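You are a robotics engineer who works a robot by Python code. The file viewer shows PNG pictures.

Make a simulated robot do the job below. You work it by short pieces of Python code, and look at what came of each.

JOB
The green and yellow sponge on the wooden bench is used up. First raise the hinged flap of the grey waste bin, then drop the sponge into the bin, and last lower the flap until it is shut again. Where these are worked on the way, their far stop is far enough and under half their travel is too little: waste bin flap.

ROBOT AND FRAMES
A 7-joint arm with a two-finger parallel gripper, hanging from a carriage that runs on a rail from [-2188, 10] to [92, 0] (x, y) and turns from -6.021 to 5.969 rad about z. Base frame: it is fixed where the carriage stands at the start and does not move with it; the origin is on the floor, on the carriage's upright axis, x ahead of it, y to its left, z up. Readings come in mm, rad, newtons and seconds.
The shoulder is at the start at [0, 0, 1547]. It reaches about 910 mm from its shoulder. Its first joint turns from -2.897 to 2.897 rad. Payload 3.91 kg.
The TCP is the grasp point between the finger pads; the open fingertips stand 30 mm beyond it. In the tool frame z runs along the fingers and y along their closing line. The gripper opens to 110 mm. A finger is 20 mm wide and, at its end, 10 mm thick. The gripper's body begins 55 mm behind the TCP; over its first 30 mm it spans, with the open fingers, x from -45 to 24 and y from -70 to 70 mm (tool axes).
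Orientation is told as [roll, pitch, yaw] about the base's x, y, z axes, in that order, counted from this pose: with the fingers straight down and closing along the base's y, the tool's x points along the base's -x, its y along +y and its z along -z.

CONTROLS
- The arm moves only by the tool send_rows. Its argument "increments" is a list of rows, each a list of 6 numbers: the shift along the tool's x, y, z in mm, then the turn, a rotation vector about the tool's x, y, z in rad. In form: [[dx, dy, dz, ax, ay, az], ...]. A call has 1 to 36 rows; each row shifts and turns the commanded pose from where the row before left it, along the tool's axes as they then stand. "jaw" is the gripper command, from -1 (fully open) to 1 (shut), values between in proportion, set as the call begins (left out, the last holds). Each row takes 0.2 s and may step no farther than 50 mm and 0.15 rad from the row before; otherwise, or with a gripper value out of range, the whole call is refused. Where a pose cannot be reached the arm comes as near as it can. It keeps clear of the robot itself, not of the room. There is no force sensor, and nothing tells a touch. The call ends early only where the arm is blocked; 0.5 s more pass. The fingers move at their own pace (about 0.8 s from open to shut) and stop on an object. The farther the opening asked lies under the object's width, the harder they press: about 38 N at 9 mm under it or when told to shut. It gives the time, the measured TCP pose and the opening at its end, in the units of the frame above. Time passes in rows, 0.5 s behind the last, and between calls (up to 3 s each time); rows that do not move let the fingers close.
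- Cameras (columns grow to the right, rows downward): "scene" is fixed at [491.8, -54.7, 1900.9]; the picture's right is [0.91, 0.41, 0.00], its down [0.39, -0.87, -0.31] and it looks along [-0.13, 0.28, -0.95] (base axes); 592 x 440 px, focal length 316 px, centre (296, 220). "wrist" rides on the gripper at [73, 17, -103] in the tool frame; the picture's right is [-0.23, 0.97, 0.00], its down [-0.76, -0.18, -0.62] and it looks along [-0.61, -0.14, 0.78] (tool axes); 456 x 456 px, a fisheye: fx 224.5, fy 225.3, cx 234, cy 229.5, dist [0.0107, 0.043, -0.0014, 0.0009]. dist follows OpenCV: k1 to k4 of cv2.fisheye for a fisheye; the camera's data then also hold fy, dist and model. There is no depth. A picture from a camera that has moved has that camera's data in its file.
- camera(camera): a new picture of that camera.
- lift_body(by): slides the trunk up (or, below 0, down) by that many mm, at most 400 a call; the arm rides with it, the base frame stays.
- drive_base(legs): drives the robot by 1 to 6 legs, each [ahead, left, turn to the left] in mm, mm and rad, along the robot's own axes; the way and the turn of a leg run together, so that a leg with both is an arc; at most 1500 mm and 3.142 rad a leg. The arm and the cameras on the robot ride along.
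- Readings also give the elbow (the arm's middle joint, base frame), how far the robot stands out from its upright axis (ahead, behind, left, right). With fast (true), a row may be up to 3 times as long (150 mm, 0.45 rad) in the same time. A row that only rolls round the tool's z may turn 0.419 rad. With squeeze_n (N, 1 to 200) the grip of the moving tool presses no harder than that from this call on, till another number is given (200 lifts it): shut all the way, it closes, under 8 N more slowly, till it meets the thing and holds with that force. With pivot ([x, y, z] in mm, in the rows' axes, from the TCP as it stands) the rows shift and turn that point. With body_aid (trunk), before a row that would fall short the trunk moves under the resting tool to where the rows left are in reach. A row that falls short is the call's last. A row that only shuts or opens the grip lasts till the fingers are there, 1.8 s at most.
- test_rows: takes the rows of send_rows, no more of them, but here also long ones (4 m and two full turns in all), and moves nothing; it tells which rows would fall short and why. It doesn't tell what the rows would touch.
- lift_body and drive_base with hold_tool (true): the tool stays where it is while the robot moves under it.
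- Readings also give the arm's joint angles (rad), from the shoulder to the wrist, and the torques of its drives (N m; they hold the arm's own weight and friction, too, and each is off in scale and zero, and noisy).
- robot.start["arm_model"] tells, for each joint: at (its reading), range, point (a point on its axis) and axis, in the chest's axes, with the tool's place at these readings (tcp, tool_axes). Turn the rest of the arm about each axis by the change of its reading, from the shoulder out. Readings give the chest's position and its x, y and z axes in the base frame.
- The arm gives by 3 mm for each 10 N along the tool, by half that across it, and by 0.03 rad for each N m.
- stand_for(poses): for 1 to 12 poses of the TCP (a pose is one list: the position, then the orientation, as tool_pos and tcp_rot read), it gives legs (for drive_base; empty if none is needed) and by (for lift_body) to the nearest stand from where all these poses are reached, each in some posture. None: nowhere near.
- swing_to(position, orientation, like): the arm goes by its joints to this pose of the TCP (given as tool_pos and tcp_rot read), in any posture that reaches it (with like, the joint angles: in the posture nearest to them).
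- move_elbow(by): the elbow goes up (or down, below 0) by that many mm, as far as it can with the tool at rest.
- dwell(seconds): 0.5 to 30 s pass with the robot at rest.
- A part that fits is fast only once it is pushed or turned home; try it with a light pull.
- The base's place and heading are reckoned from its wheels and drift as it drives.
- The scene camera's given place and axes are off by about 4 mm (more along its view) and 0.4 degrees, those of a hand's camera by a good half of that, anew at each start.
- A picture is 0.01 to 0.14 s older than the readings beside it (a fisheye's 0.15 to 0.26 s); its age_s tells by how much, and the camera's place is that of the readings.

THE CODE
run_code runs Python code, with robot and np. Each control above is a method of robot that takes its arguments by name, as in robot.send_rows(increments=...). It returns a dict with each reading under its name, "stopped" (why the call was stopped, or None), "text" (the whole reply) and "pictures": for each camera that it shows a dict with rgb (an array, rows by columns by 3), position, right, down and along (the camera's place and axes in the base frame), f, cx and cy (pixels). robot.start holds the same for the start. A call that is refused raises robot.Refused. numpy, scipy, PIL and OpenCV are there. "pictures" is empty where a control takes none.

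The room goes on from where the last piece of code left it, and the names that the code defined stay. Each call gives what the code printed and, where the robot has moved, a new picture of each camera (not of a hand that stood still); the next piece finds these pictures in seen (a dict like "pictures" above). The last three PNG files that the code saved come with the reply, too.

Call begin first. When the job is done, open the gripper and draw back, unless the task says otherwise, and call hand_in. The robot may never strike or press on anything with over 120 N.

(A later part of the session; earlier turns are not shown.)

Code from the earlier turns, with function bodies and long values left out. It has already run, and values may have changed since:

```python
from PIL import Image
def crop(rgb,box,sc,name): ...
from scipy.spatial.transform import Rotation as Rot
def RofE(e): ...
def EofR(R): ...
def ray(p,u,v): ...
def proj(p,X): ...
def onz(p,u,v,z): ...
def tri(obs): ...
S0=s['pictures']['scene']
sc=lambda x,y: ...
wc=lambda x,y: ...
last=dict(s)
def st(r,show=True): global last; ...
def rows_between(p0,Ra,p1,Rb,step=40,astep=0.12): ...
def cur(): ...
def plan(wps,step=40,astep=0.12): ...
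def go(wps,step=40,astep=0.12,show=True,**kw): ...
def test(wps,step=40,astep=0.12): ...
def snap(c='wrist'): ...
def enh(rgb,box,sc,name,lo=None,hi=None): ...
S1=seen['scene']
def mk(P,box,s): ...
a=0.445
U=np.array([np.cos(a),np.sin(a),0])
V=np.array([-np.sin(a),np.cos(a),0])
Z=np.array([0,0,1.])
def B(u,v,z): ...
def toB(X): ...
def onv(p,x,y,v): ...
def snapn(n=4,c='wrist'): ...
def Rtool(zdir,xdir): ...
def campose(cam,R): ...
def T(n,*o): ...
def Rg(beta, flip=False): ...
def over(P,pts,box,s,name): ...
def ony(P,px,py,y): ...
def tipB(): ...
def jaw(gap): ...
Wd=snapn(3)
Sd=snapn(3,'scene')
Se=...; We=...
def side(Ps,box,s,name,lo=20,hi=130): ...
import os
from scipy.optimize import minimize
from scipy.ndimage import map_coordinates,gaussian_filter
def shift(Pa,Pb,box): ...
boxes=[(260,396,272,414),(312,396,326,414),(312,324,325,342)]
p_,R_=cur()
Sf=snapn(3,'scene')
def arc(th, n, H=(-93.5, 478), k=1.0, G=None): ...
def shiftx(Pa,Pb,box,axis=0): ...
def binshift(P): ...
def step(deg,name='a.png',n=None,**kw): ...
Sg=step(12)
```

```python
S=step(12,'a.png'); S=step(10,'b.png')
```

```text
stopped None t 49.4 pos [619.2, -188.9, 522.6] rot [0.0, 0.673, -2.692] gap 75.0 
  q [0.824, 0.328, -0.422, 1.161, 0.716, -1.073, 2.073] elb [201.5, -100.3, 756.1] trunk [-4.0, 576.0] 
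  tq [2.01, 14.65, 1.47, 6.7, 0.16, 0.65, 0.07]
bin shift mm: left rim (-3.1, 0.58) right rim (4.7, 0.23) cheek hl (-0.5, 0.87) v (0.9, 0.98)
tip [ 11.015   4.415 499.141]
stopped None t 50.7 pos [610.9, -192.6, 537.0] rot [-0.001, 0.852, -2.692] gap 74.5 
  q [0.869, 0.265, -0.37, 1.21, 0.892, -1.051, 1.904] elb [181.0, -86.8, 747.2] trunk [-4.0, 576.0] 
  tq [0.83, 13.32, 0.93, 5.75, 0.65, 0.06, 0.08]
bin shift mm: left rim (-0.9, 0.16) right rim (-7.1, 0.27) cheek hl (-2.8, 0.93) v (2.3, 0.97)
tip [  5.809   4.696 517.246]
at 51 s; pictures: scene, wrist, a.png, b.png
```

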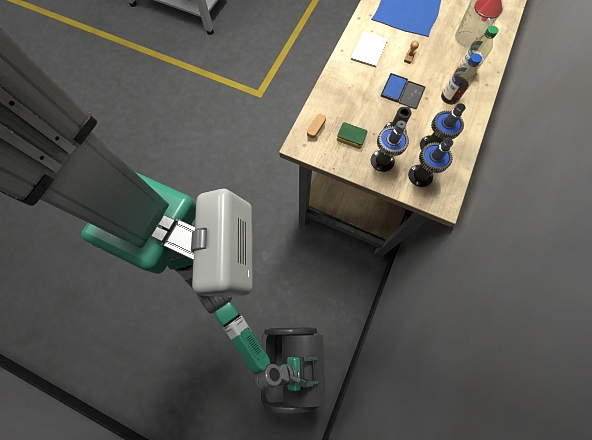

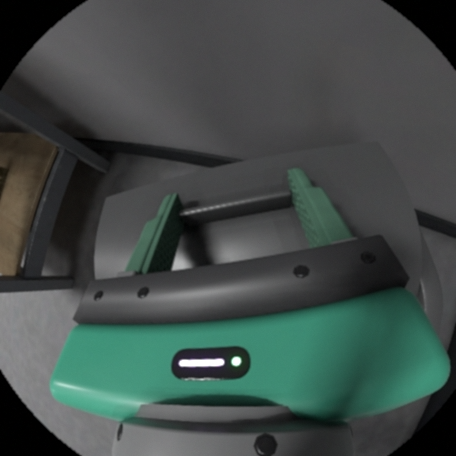

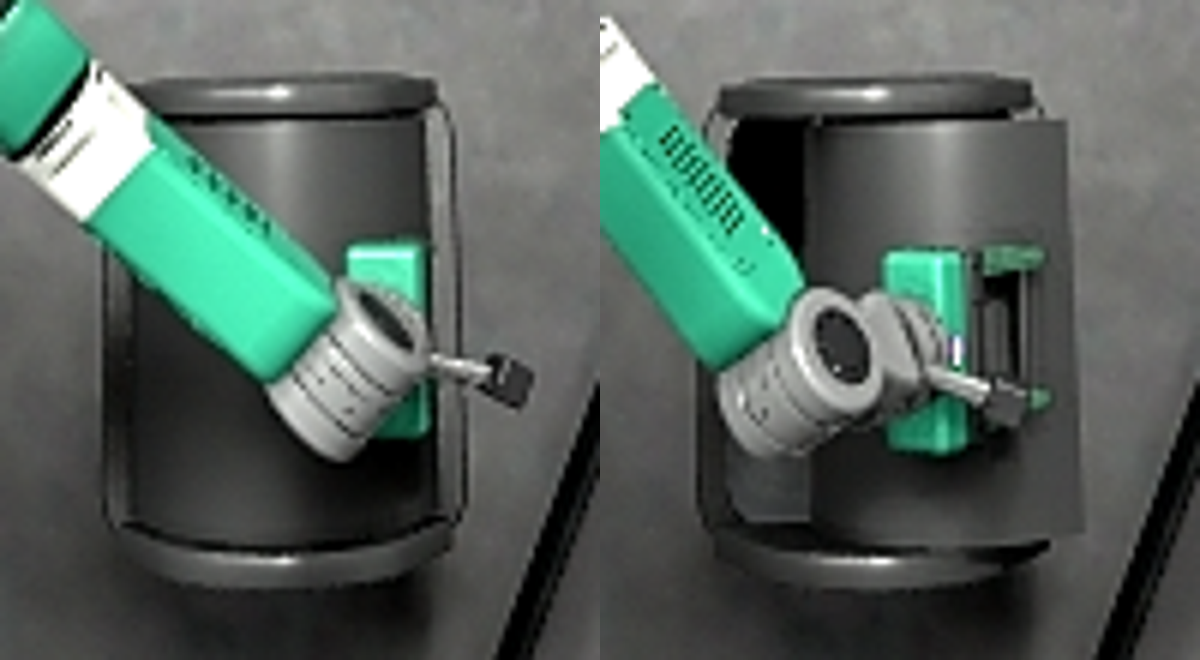

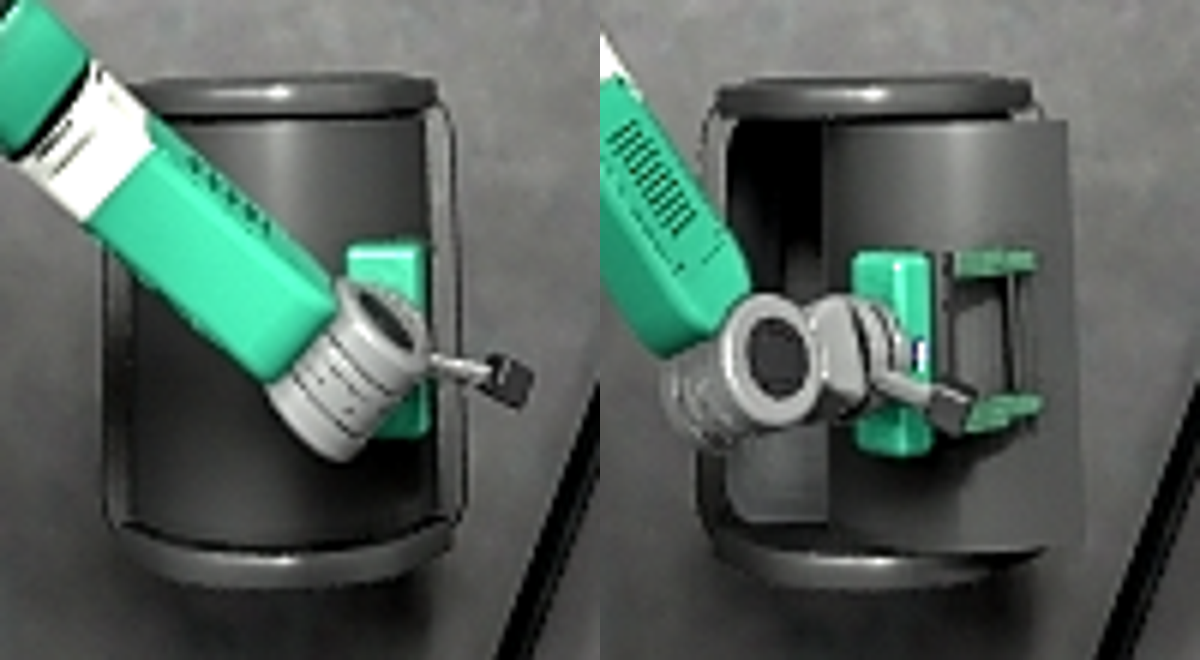

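```python
def shift2(Pa,Pb,box):
    A=gaussian_filter(np.asarray(Pa['rgb'],float).mean(2),0.6);Bm=gaussian_filter(np.asarray(Pb['rgb'],float).mean(2),0.6)
    yy,xx=np.mgrid[box[1]:box[3],box[0]:box[2]];t=A[yy,xx];t=(t-t.mean())/t.std()
    def f(d):
        w=map_coordinates(Bm,[yy+d[1],xx+d[0]],order=1);return -np.mean(t*(w-w.mean())/w.std())
    best=min(((f((i,j)),i,j) for i in np.arange(-4,4.1,.1) for j in np.arange(-2,2.1,.1)))
    return [round(float(best[1]*4.7),1),round(float(best[2]*4.7),1),round(float(-best[0]),2)]
def binshift(P): print('bin shift mm (u,-v,corr): top',shift2(S1,P,(262,325,322,333)),'bottom',shift2(S0,P,(264,408,318,417)))
for P in (Sd,Se,Sf,Sg,S):binshift(P)
p_,R_=cur();go([(p_+3*U,None)],step=3,show=False)
HH=(-93.5,481)
S=step(8,'a.png',H=HH)
```

```text
bin shift mm (u,-v,corr): top [6.6, -1.4, 0.78] bottom [0.0, 0.5, 0.98]
bin shift mm (u,-v,corr): top [1.4, -1.4, 0.77] bottom [-6.6, 0.5, 0.98]
bin shift mm (u,-v,corr): top [6.1, -0.9, 0.78] bottom [-1.4, 0.9, 0.98]
bin shift mm (u,-v,corr): top [-0.5, 0.0, 0.99] bottom [2.8, 0.0, 0.94]
bin shift mm (u,-v,corr): top [-3.8, 0.0, 0.99] bottom [-2.3, 2.8, 0.97]
stopped None t 52.3 pos [604.0, -196.1, 547.6] rot [0.0, 0.996, -2.689] gap 75.1 
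  q [0.892, 0.236, -0.328, 1.21, 1.058, -1.049, 1.756] elb [172.9, -83.9, 743.0] trunk [-4.0, 576.0] 
  tq [0.96, 14.0, 0.47, 6.12, 0.96, 0.54, 0.29]
bin shift mm (u,-v,corr): top [-3.3, 0.5, 0.99] bottom [-2.8, 1.9, 0.96]
tip [  0.675   4.565 531.29 ]
at 52 s; pictures: scene, wrist, a.png
```

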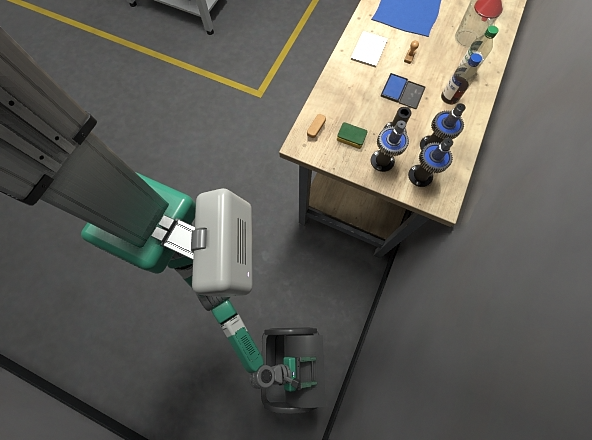

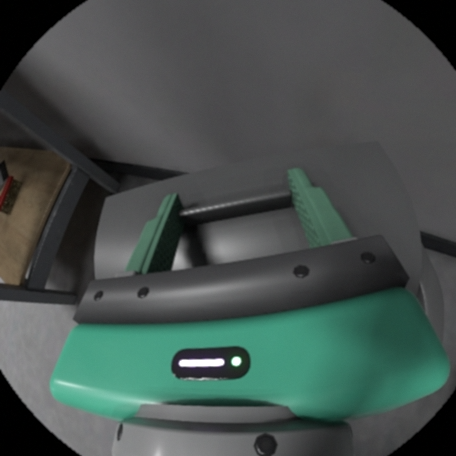

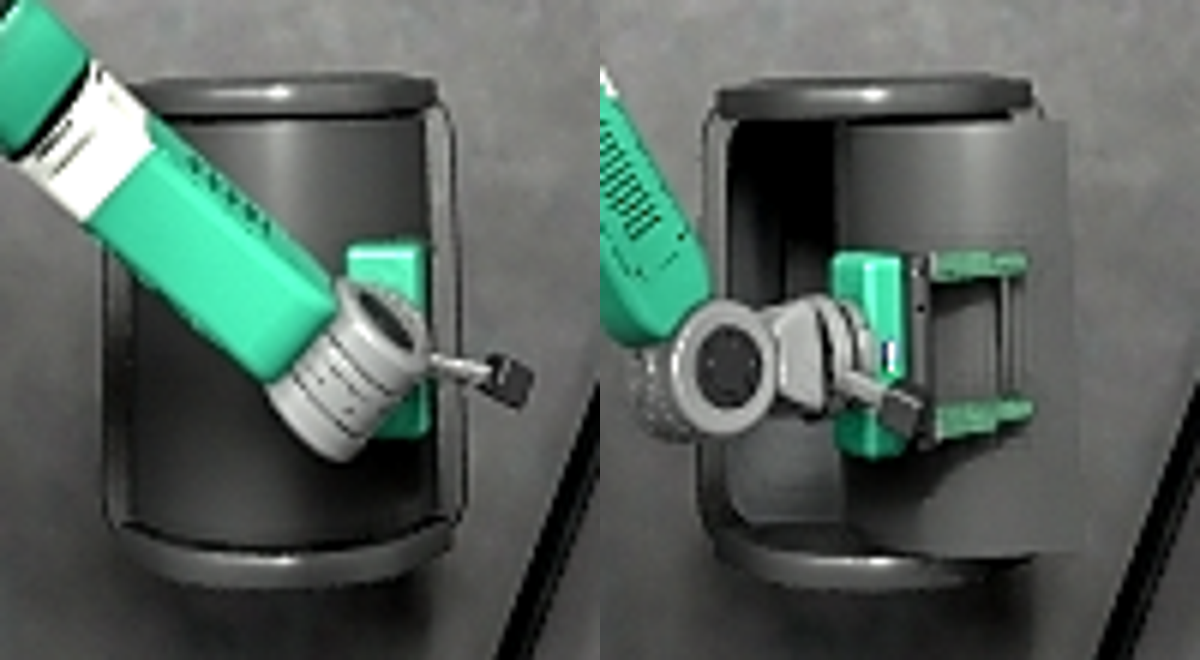

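```python
def bs(P): return shift2(S1,P,(262,325,322,333)),shift2(S0,P,(264,408,318,417))
def edge(W):
    out=[]
    for X in ((104,197),(378,143)):
        pass
    return out
Ws=[snapn(2)]
p_,R_=cur();go([(p_+2*U,None)],step=3,show=False)
for i in range(4):
    go(arc(np.radians(5),2,H=HH),show=False);S=snapn(3,'scene');b=bs(S);Ws.append(snapn(2))
    print('pitch',round(np.degrees(last['tcp_rot'][1]),1),'tip',tipB(),b,last['finger_gap'],last['joint torques'])
    if (b[0][0]+b[1][0])/2<-5.5: break
side([Sd,S],(245,315,345,425),6,'a.png');side([Ws[0],Ws[-1]],(80,120,440,280),1.9,'b.png');os.remove('t.png')
```

```text
pitch 61.7 tip [ -2.436   4.122 539.354] ([-2.8, 0.5, 0.98], [-3.3, 1.4, 0.95]) 74.8 [0.87, 14.23, 0.29, 7.7, 1.47, 0.37, 0.16]
pitch 66.7 tip [ -6.411   3.105 547.43 ] ([-2.3, 0.5, 0.99], [-3.3, 2.8, 0.95]) 74.8 [1.63, 13.16, 0.89, 6.66, 1.02, 0.37, 0.13]
pitch 71.3 tip [-14.265   3.307 552.798] ([-4.7, 0.5, 0.99], [-6.1, 3.3, 0.93]) 75.0 [0.21, 15.55, 0.17, 8.41, 2.33, -0.25, 0.24]
pitch 76.4 tip [-18.348   2.87  558.262] ([-6.6, 0.0, 0.98], [-10.3, 3.3, 0.92]) 75.0 [0.37, 17.08, 0.34, 9.92, 3.04, -0.64, 0.15]
at 56 s; pictures: scene, wrist, a.png, b.png
```

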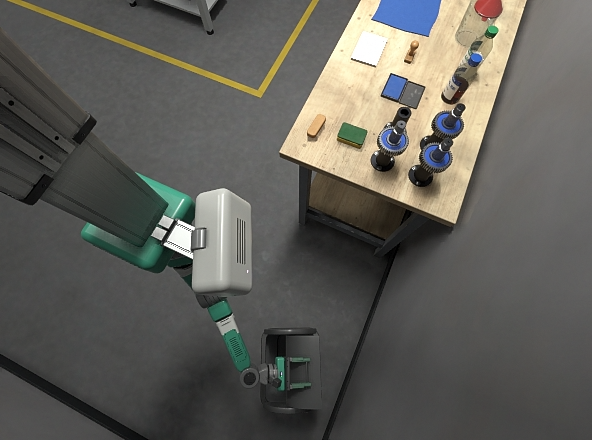

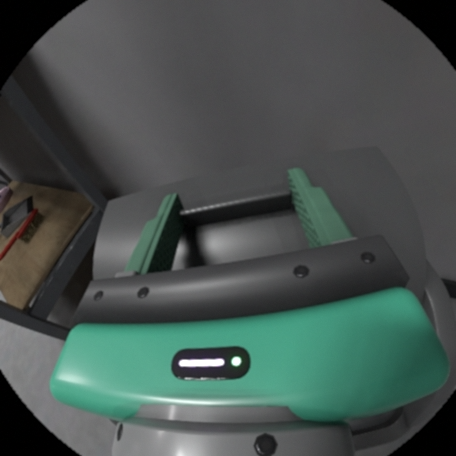

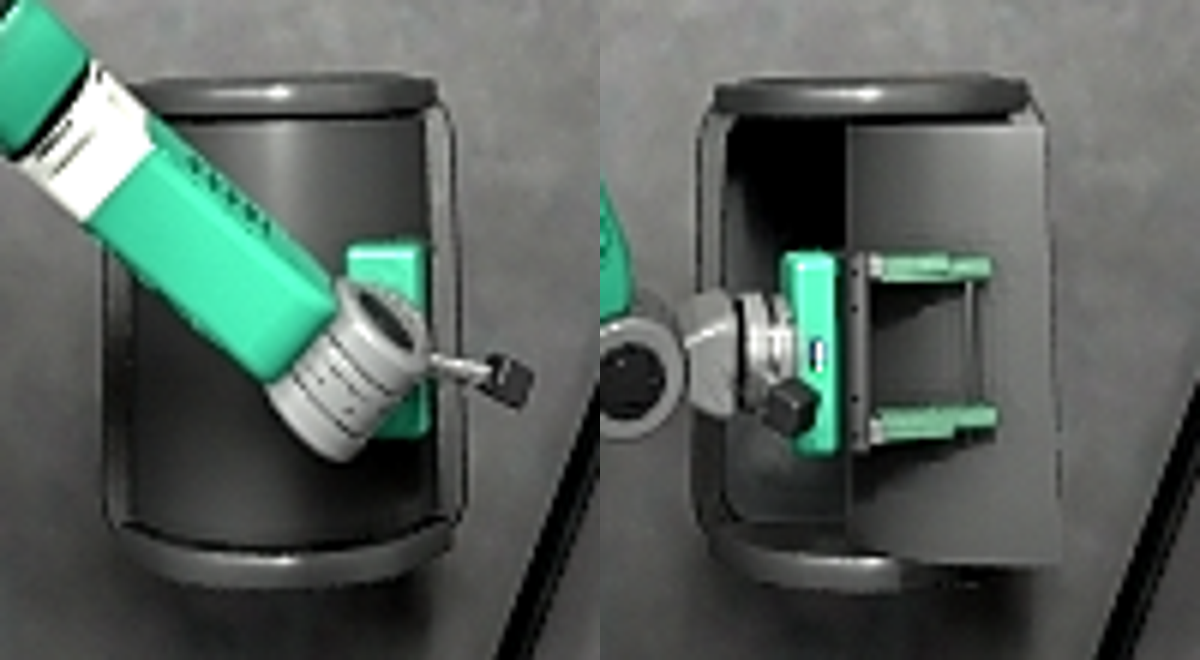

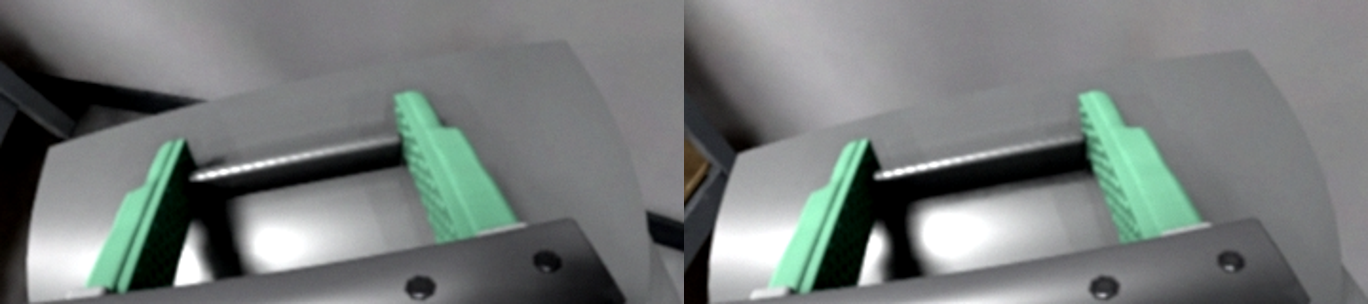

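```python
for d in (-4,-3):
    go(arc(np.radians(d),2,H=HH),show=False);S=snapn(3,'scene');b=bs(S);Ws.append(snapn(2))
    print('pitch',round(np.degrees(last['tcp_rot'][1]),1),'tip',tipB(),b,last['finger_gap'],last['joint torques'])
side([Sd,S],(245,315,345,425),6,'a.png');side([Ws[0],Ws[-1]],(80,120,440,280),1.9,'b.png');os.remove('t.png')
```

```text
pitch 73.2 tip [-13.215   3.307 556.312] ([0.0, 0.0, 0.99], [-3.3, 3.3, 0.92]) 75.0 [1.41, 12.91, 0.93, 6.09, 1.1, 0.21, 0.11]
pitch 70.4 tip [ -7.005   3.623 551.445] ([1.4, 0.0, 0.99], [-0.5, 2.8, 0.94]) 75.0 [2.12, 12.75, 1.23, 5.58, 0.71, 0.28, 0.07]
at 57 s; pictures: scene, wrist, a.png, b.png
```

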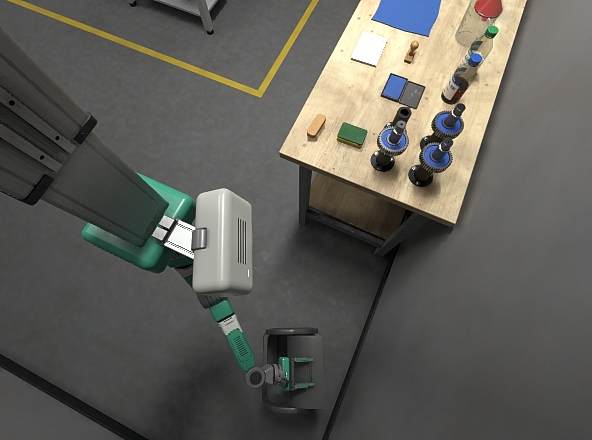

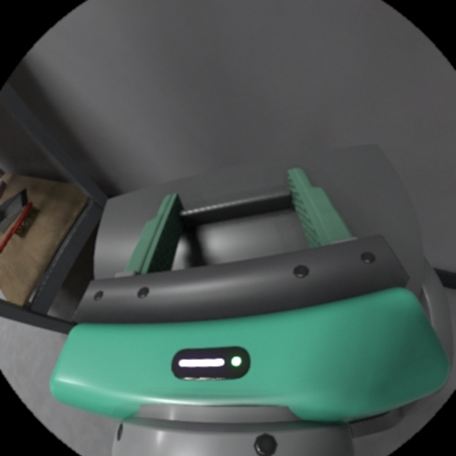

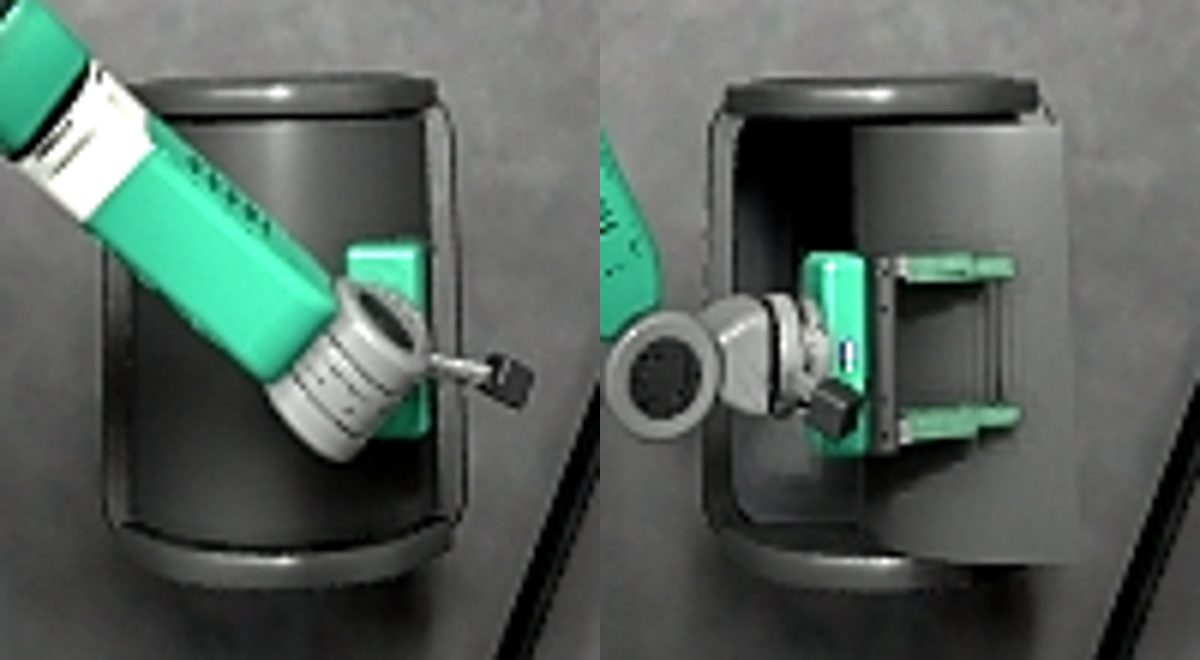

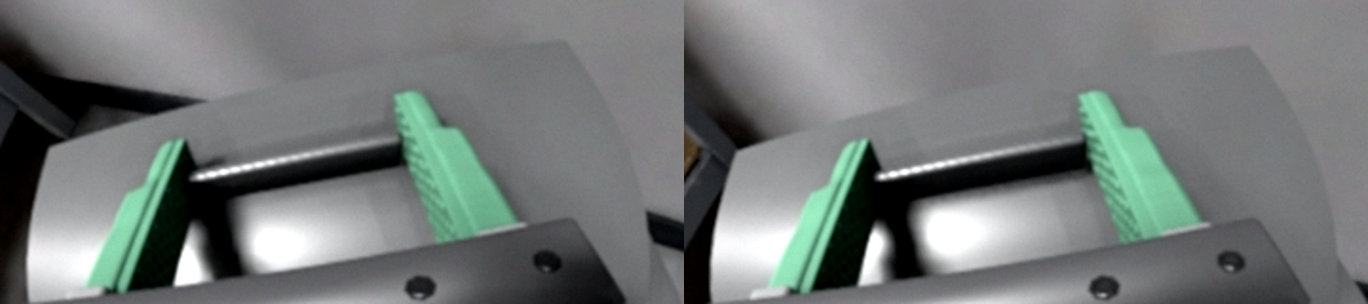

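```python
HH=(-93.5,484)
go(arc(np.radians(3.3),2,H=HH),show=False);S=snapn(3,'scene');print(tipB(),bs(S),last['joint torques'])
Wh=snapn(3);Sh=S
st(robot.send_rows(increments=[[0]*6]*4,jaw=jaw(100)))
p_open,R_open=cur()
st(robot.dwell(seconds=2),False)
Wi=snapn(3);Si=snapn(3,'scene');print(bs(Si))
side([Sh,Si],(245,315,345,425),6,'a.png');side([Wh,Wi],(80,120,440,280),1.9,'b.png');os.remove('t.png')
```

```text
[-11.38    3.382 555.169] ([-0.9, 0.0, 0.99], [-3.3, 3.3, 0.93]) [0.81, 12.85, 0.59, 6.07, 1.03, -0.09, 0.17]
stopped None t 59.4 pos [588.9, -204.1, 565.2] rot [0.002, 1.274, -2.694] gap 99.8 
  q [0.911, 0.204, -0.239, 1.134, 1.407, -1.091, 1.452] elb [163.7, -83.3, 740.7] trunk [-4.0, 576.0] 
  tq [0.48, 12.53, -0.16, 5.9, 1.16, -0.17, 0.13]
([8.9, 0.0, 0.99], [6.1, 2.4, 0.93])
at 61 s; pictures: scene, wrist, a.png, b.png
```

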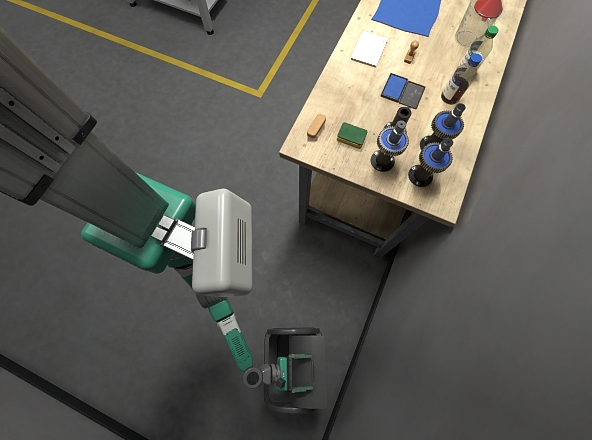

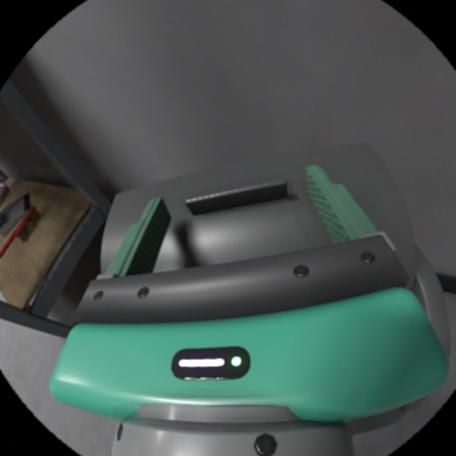

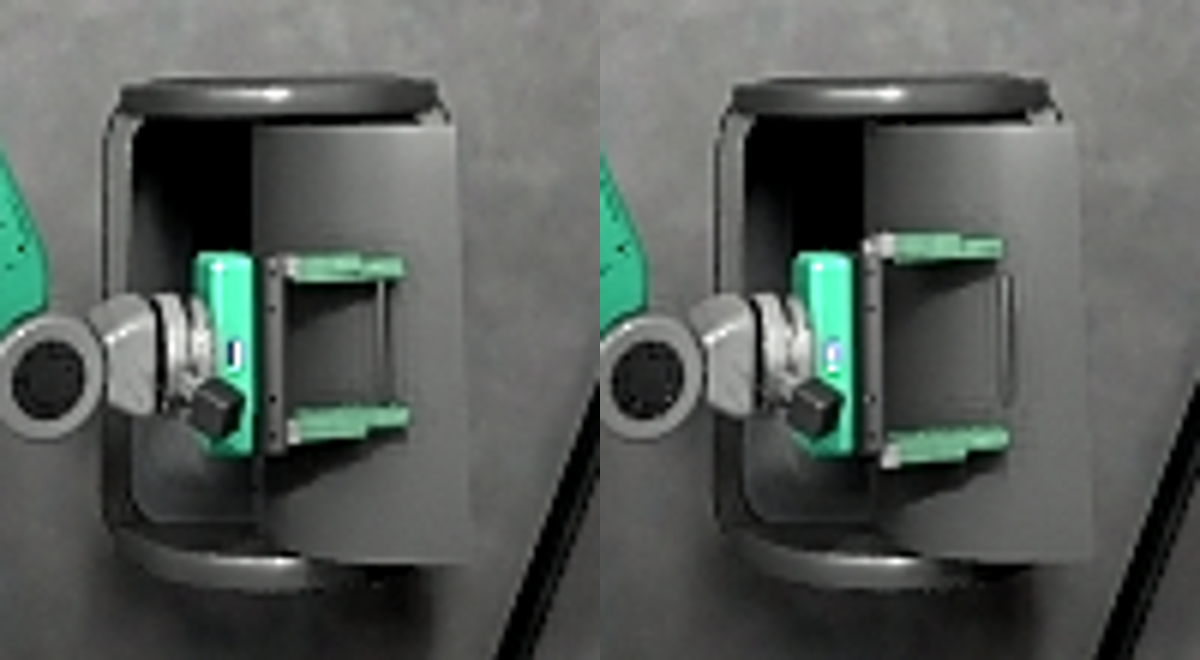

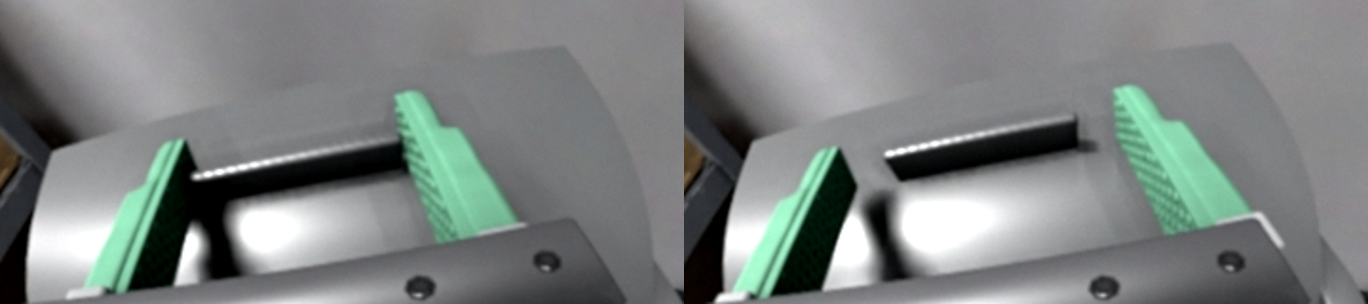

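```python
p_,R_=cur()
go([(p_-R_[:,2]*50+Z*15,None)],step=15,show=False)
Wj=snapn(3)
go([(B(-150,4,660),Rg(np.radians(140),True))],show=False,jaw=-1)
Wk=snapn(3)
go([(B(-160,70,660),RofE([0,0,a-np.pi/2]))])
Wl=snapn(3);Sl=snapn(3,'scene');print(bs(Sl))
enh(Wj['rgb'],(110,100,380,280),3.6,'a.png');enh(Wk['rgb'],(80,60,400,290),3,'b.png');enh(Wl['rgb'],(100,60,400,290),3.3,'c.png')
```

```text
stopped None t 67.6 pos [453.4, -196.7, 659.9] rot [0.002, -0.003, -1.122] gap 109.6 
  q [1.463, 0.314, -1.147, 1.902, 0.316, -2.012, 0.923] elb [134.9, -121.2, 750.8] trunk [-4.0, 576.0] 
  tq [0.14, 8.36, 2.3, 4.79, 0.27, -0.12, 0.2]
([8.5, -0.5, 0.98], [6.6, 2.4, 0.92])
at 68 s; pictures: scene, wrist, a.png, b.png, c.png
```

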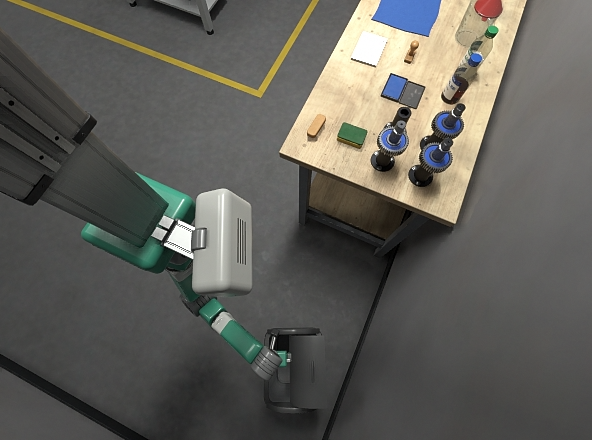

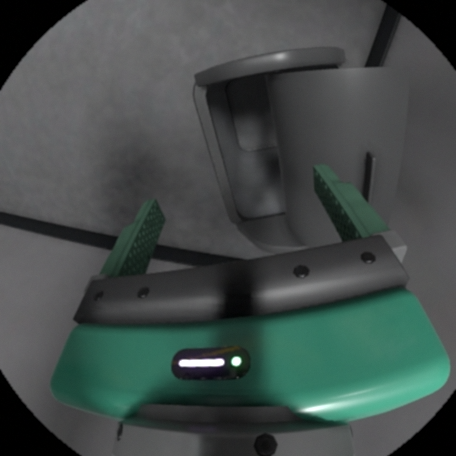

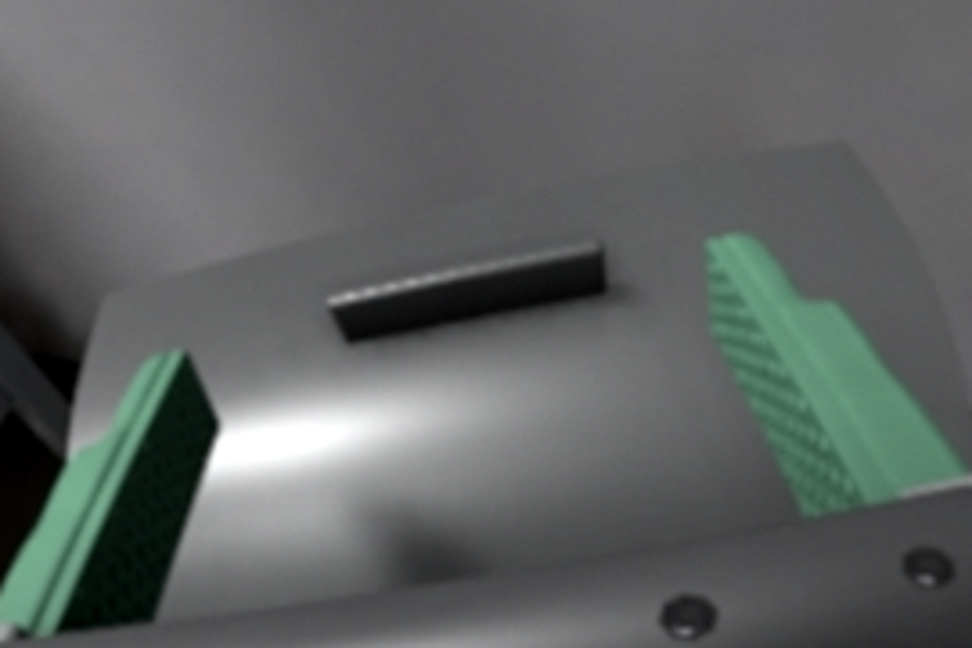

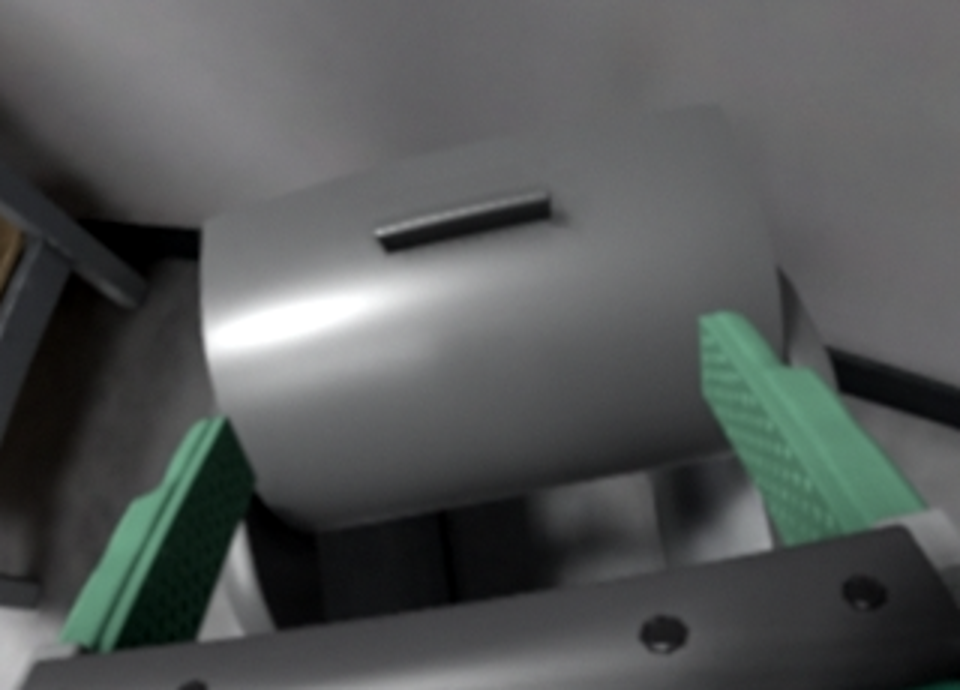

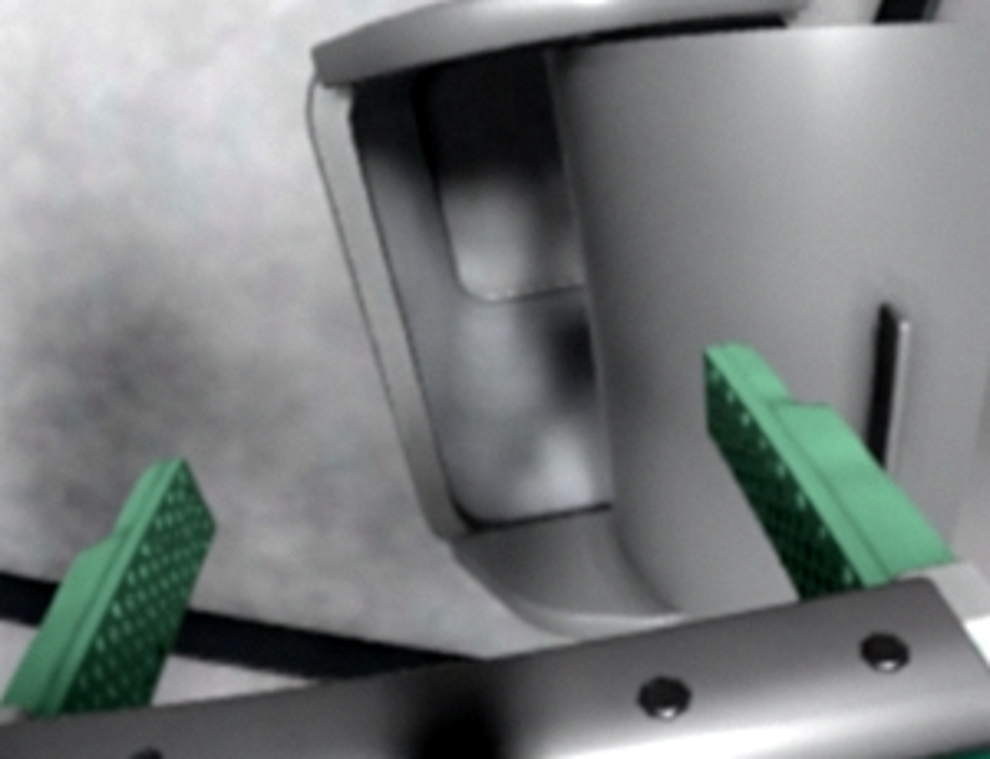

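```python
wj=mk(Wj,(110,100),3.6);wk=mk(Wk,(80,60),3);wl=mk(Wl,(100,60),3.3)
fo1=T('fin o+',wj(328,302),wk(376,236),wl(905,320))
fi1=T('fin i+',wj(350,342),wk(387,252),wl(885,303))
fo2=T('fin o-',wj(600,246),wk(548,196))
fi2=T('fin i-',wj(605,290),wk(550,218))
for pt in [(352,110),(372,240),(410,390),(450,500),(470,525),(610,505)]: print('rim inner',toB(onz(*wl(*pt),395)))
for pt in [(308,110),(335,240),(378,390),(422,505)]: print('rim outer',toB(onz(*wl(*pt),395)))
for pt in [(550,70),(578,230),(598,390),(612,520)]: print('flap silhouette',toB(onz(*wl(*pt),430)))
print('cheek corner',toB(onz(*wl(313,50),395)))
for new,old in((fo1,(5,453)),(fi1,(-10.3,444.5))):
    print(np.degrees(np.arctan2(new[2]-484,new[0]+86)-np.arctan2(old[1]-484,old[0]+93.5)),np.hypot(new[2]-484,new[0]+86),np.hypot(old[1]-484,old[0]+93.5))
```

```text
fin o+ [-10.162  41.815 553.216] [2.1, 0.9, 1.2]
fin i+ [ -8.152  41.371 535.828] [1.5, 0.5, 1.0]
fin o- [-17.473 -30.76  562.056] [0.1, 0.1]
fin i- [-18.119 -30.616 547.613] [0.2, 0.2]
rim inner [-190.177  125.598  395.   ]
rim inner [-197.763   60.799  395.   ]
rim inner [-199.905  -24.76   395.   ]
rim inner [-194.606 -100.222  395.   ]
rim inner [-186.716 -120.914  395.   ]
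rim inner [-100.199 -125.155  395.   ]
rim outer [-210.085  131.289  395.   ]
rim outer [-215.596   65.532  395.   ]
rim outer [-216.873  -20.638  395.   ]
rim outer [-211.755  -99.935  395.   ]
flap silhouette [-101.406  125.672  430.   ]
flap silhouette [-101.511   53.434  430.   ]
flap silhouette [-103.228  -28.712  430.   ]
flap silhouette [-104.158 -110.084  430.   ]
cheek corner [-200.021  157.939  395.   ]
59.856154142008826 102.6754699198309 103.26301370771628
59.05086859734952 93.52246169809584 92.10043430950802
at 68 s; pictures: none, as the robot has not moved
```

```python
b_=mk(S0,(270,70),4.5)
for pt in [(333,235),(440,273),(413,340),(303,295)]: print(onz(*b_(*pt),918))
for pt in [(508,410),(680,480)]: print('gear base',onz(*b_(*pt),890))
for z in(1000,1050):print('gear',onz(*b_(553,318),z),onz(*b_(592,243),z+70))
go([([470,-150,700],RofE([0,0,0]))],show=False)
st(robot.lift_body(by=400),False);st(robot.lift_body(by=60))
wps=[([470,200,1160],RofE([0,0,0.3])),([340,500,1130],RofE([0,0,0.7]))]
test(wps)
```

```text
[364.2   643.797 918.   ]
[455.038 646.154 918.   ]
[457.    580.385 918.   ]
[363.114 582.376 918.   ]
gear base [547.08  570.462 890.   ]
gear base [689.87  568.164 890.   ]
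gear [ 545.669  586.101 1000.   ] [ 546.522  602.486 1070.   ]
gear [ 542.679  550.536 1050.   ] [ 543.229  562.939 1120.   ]
stopped None t 77.0 pos [470.0, -149.0, 1159.0] rot [0.005, -0.001, 0.003] gap 109.6 
  q [1.484, 0.899, -1.641, 1.981, 0.923, -1.766, 0.452] elb [150.0, -272.7, 1319.4] trunk [-464.0, 116.0] 
  tq [0.28, 12.42, 7.11, 3.01, 0.3, -0.13, 0.18]
every row is in reach
at 77 s; pictures: scene, wrist
```

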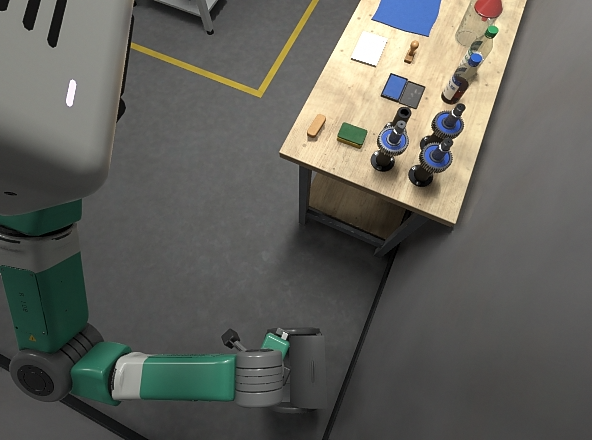

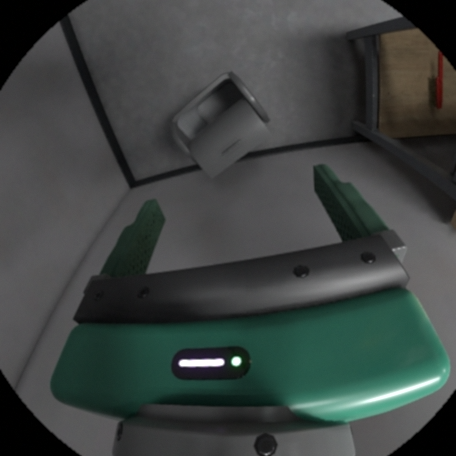

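```python
go(wps);Wm=snapn(2)
go([([370,613,1060],RofE([0,0,0]))]);Wn=snapn(2)
enh(Wm['rgb'],(90,50,390,290),3.3,'a.png');enh(Wn['rgb'],(90,50,390,290),3.3,'b.png')
```

```text
stopped None t 81.2 pos [341.3, 501.8, 1126.7] rot [-0.004, 0.003, 0.7] gap 109.6 
  q [-0.421, 0.997, -1.407, 1.311, 0.977, -1.569, 0.984] elb [348.8, 154.4, 1355.7] trunk [-464.0, 116.0] 
  tq [0.25, 19.14, 7.59, 2.26, 0.23, -0.06, 0.15]
stopped None t 82.8 pos [364.9, 590.5, 1072.0] rot [-0.002, 0.008, 0.128] gap 109.6 
  q [-1.026, 1.141, -1.173, 0.22, 1.096, -1.239, 1.108] elb [229.6, 301.4, 1409.2] trunk [-464.0, 116.0] 
  tq [0.05, 24.23, 1.02, 0.83, 0.21, 0.02, 0.19]
at 83 s; pictures: scene, wrist, a.png, b.png
```

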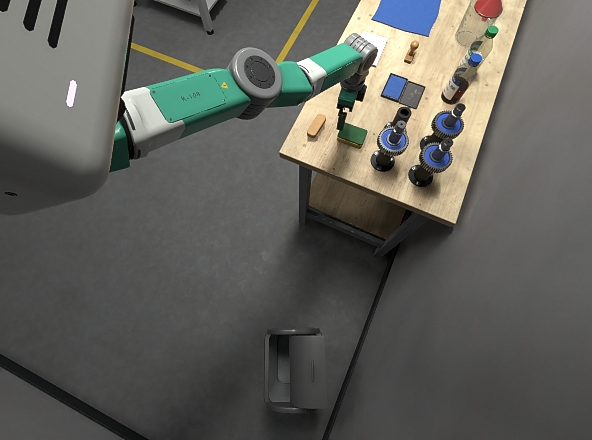

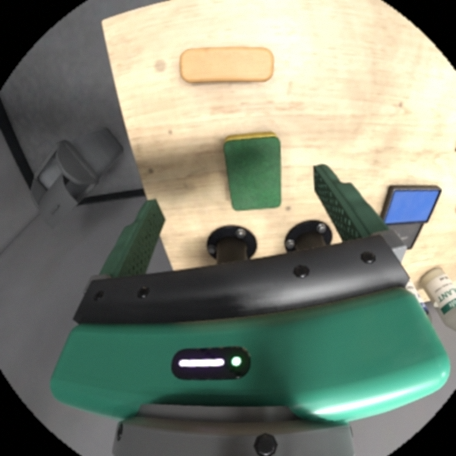

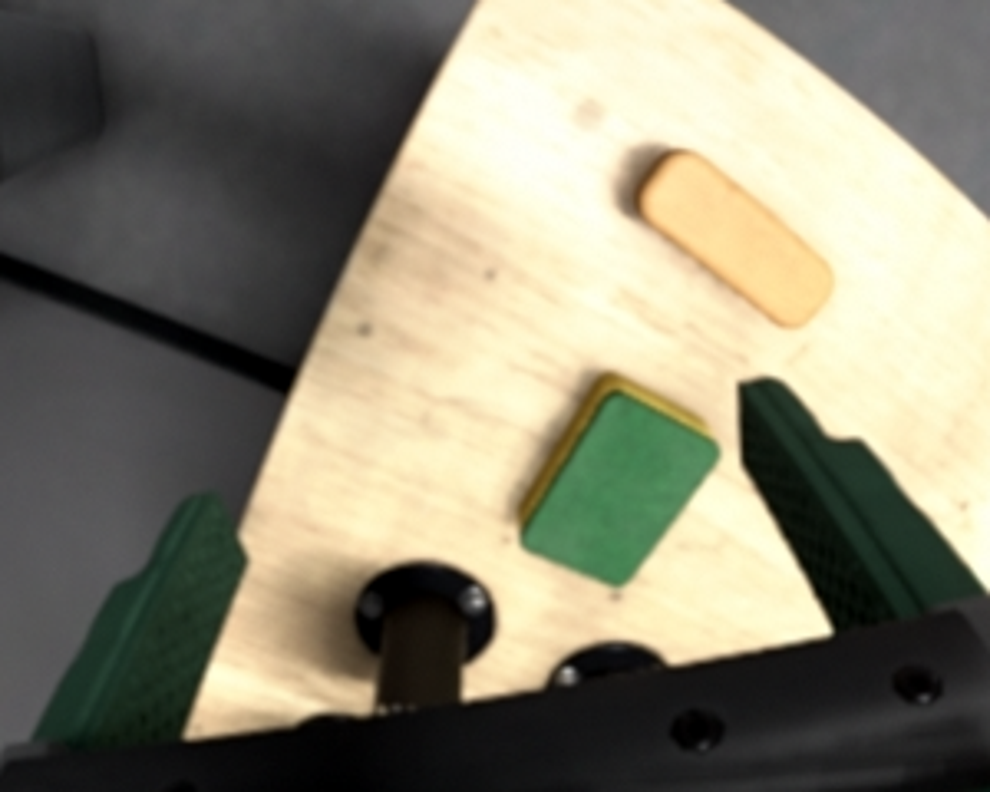

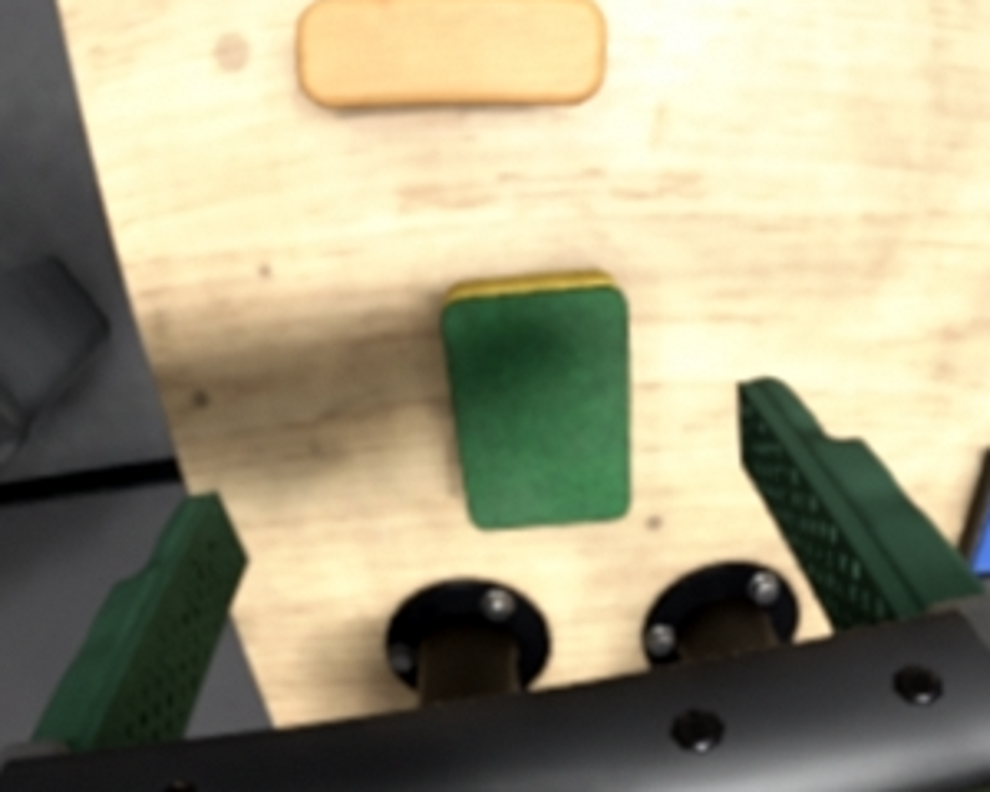

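```python
wm=mk(Wm,(90,50),3.3);wn=mk(Wn,(90,50),3.3)
C=[]
for n,pm,pn,ps in [('-x-y',(612,385),(440,303),(300,297)),('-x+y',(724,449),(628,285),(331,233)),('+x+y',(622,590),(631,518),(442,272)),('+x-y',(518,545),(474,533),(415,342))]:
    X,e=tri([wm(*pm),wn(*pn)]);X2,e2=tri([wm(*pm),wn(*pn),b_(*ps)]);print(n,X,e,X2,e2);C.append(X)
C=np.array(C);print(C.mean(0))
for pm,pn in [((364,329),(200,399)),((490,274),(264,271)),((615,596),(654,522)),((589,112),(231,51))]:print('bench',tri([wm(*pm),wn(*pn)]))
go([([340,520,1120],RofE([0,0,0]))],show=False)
st(robot.lift_body(by=-200,hold_tool=True))
```

```text
-x-y [360.009 576.639 921.631] [0.9, 0.9] [360.895 577.149 920.609] [1.5, 0.7, 1.3]
-x+y [359.855 642.363 920.993] [0.2, 0.2] [361.12  643.688 918.42 ] [0.4, 1.1, 1.3]
+x+y [453.818 643.014 924.628] [0.6, 0.6] [455.801 644.244 921.993] [1.0, 0.7, 0.7]
+x-y [453.035 579.051 927.271] [1.1, 1.1] [458.419 579.841 918.937] [2.6, 1.7, 1.1]
[406.679 610.267 923.631]
bench (array([395.547, 467.532, 893.674]), [0.1, 0.1])
bench (array([345.933, 508.411, 894.113]), [0.3, 0.3])
bench (array([477.59 , 659.642, 893.392]), [0.4, 0.4])
bench (array([261.412, 511.845, 892.093]), [0.7, 0.7])
stopped None t 87.7 pos [338.1, 522.0, 1122.3] rot [0.002, -0.007, 0.003] gap 109.6 
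  q [-0.499, 1.194, -1.133, 1.433, 1.101, -1.916, 1.759] elb [368.6, 190.6, 1226.3] trunk [-264.0, 316.0] 
  tq [0.3, 19.55, 7.3, 1.19, 0.09, 0.06, 0.07]
at 88 s; pictures: scene, wrist
```

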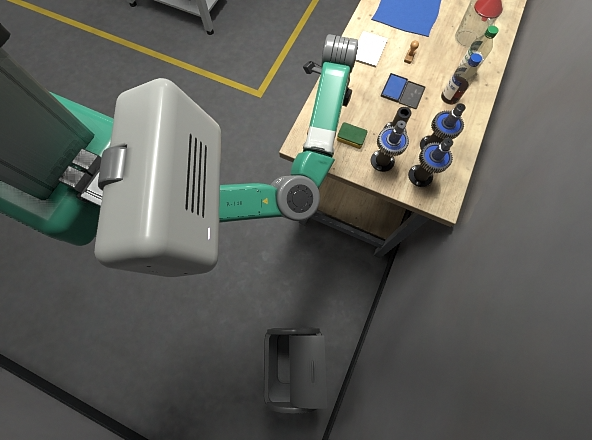

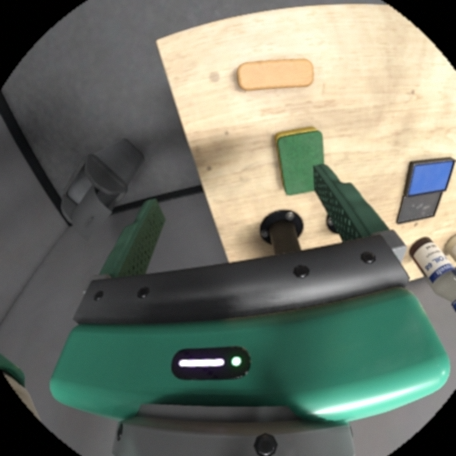

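```python
t=np.radians(35);ya=0.015
ex=np.array([np.cos(ya),np.sin(ya),0])
Rs=Rtool(ex*np.sin(t)-Z*np.cos(t),ex)
tip=np.array([402,610.3,903.0]);ps=tip-Rs[:,2]*30
wps=[([320,530,1100],RofE([0,0,1.6])),([320,540,1070],RofE([0,0,3.13])),(ps-Rs[:,2]*80,Rs)]
r=test(wps+[(ps,Rs)],step=50,astep=0.15)
if 'every row' in r['text']:
    go(wps);Wo=snapn(2)
    over(Wo,list(C),(90,50,390,290),3.3,'a.png')
```

```text
every row is in reach
stopped None t 94.7 pos [338.8, 609.2, 991.9] rot [0.0, 0.606, -3.125] gap 109.6 
  q [-0.85, 1.363, -1.792, 1.012, 0.93, -1.496, -1.155] elb [290.7, 282.1, 1261.1] trunk [-264.0, 316.0] 
  tq [0.99, 21.92, 6.38, -2.49, -0.5, -0.39, 0.15]
at 95 s; pictures: scene, wrist, a.png
```

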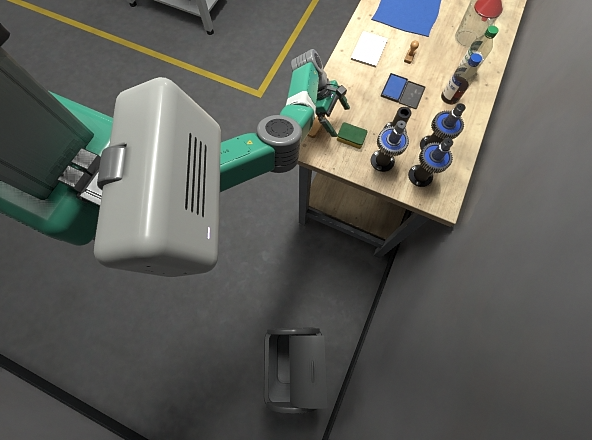

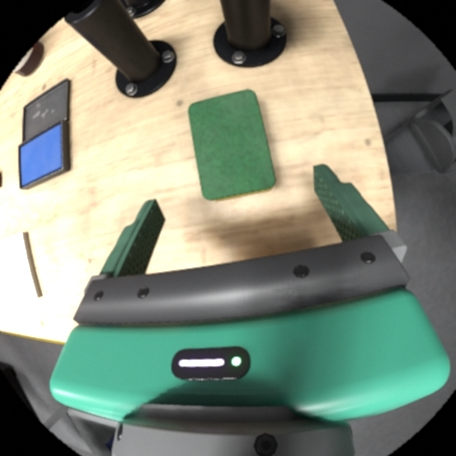

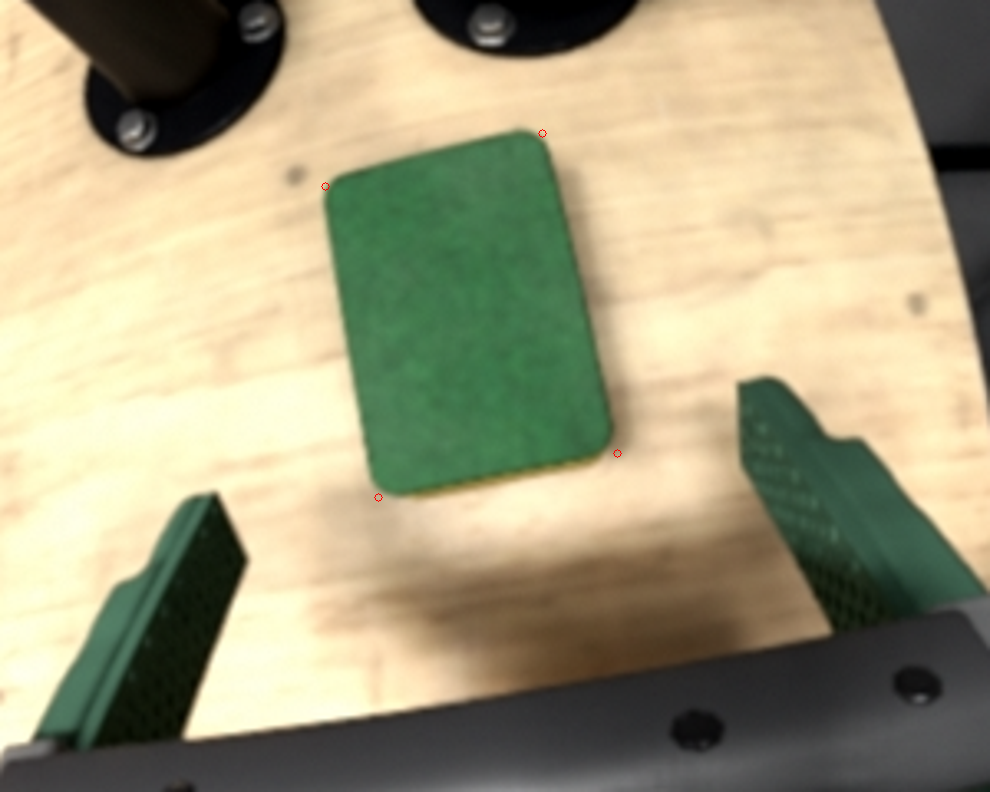

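```python
go([(ps-Rs[:,2]*20,Rs)],step=20,show=False)
go([(ps,Rs)],step=7)
Wp=snap();enh(Wp['rgb'],(90,50,390,290),2.5,'a.png')
st(robot.send_rows(increments=[[0]*6]*7,jaw=1,squeeze_n=14))
if 45<last['finger_gap']<70:
    p_,R_=cur();go([(p_+Z*30,None)],step=10,show=False);go([(p_+Z*100+np.array([-30,-20,0]),None)],step=25)
```

```text
stopped None t 96.8 pos [383.2, 612.7, 930.1] rot [-0.002, 0.608, -3.125] gap 109.5 
  q [-0.918, 1.26, -1.791, 0.719, 0.894, -1.316, -1.278] elb [266.1, 288.8, 1223.9] trunk [-264.0, 316.0] 
  tq [1.46, 21.74, 4.01, -2.71, -0.43, 0.17, 0.14]
stopped None t 103.5 pos [383.5, 612.7, 930.1] rot [0.0, 0.61, -3.129] gap 45.5 
  q [-0.916, 1.258, -1.789, 0.721, 0.888, -1.318, -1.274] elb [266.0, 288.5, 1225.8] trunk [-264.0, 316.0] 
  tq [1.29, 19.68, 3.45, -2.96, 0.01, -0.09, 0.17]
stopped None t 106.3 pos [351.4, 592.5, 1029.7] rot [0.0, 0.605, -3.125] gap 35.7 
  q [-0.745, 1.424, -1.772, 1.175, 0.946, -1.564, -1.147] elb [321.2, 263.7, 1281.2] trunk [-264.0, 316.0] 
  tq [0.88, 22.84, 8.06, -2.36, -0.42, -0.25, 0.15]
at 106 s; pictures: scene, wrist, a.png
```

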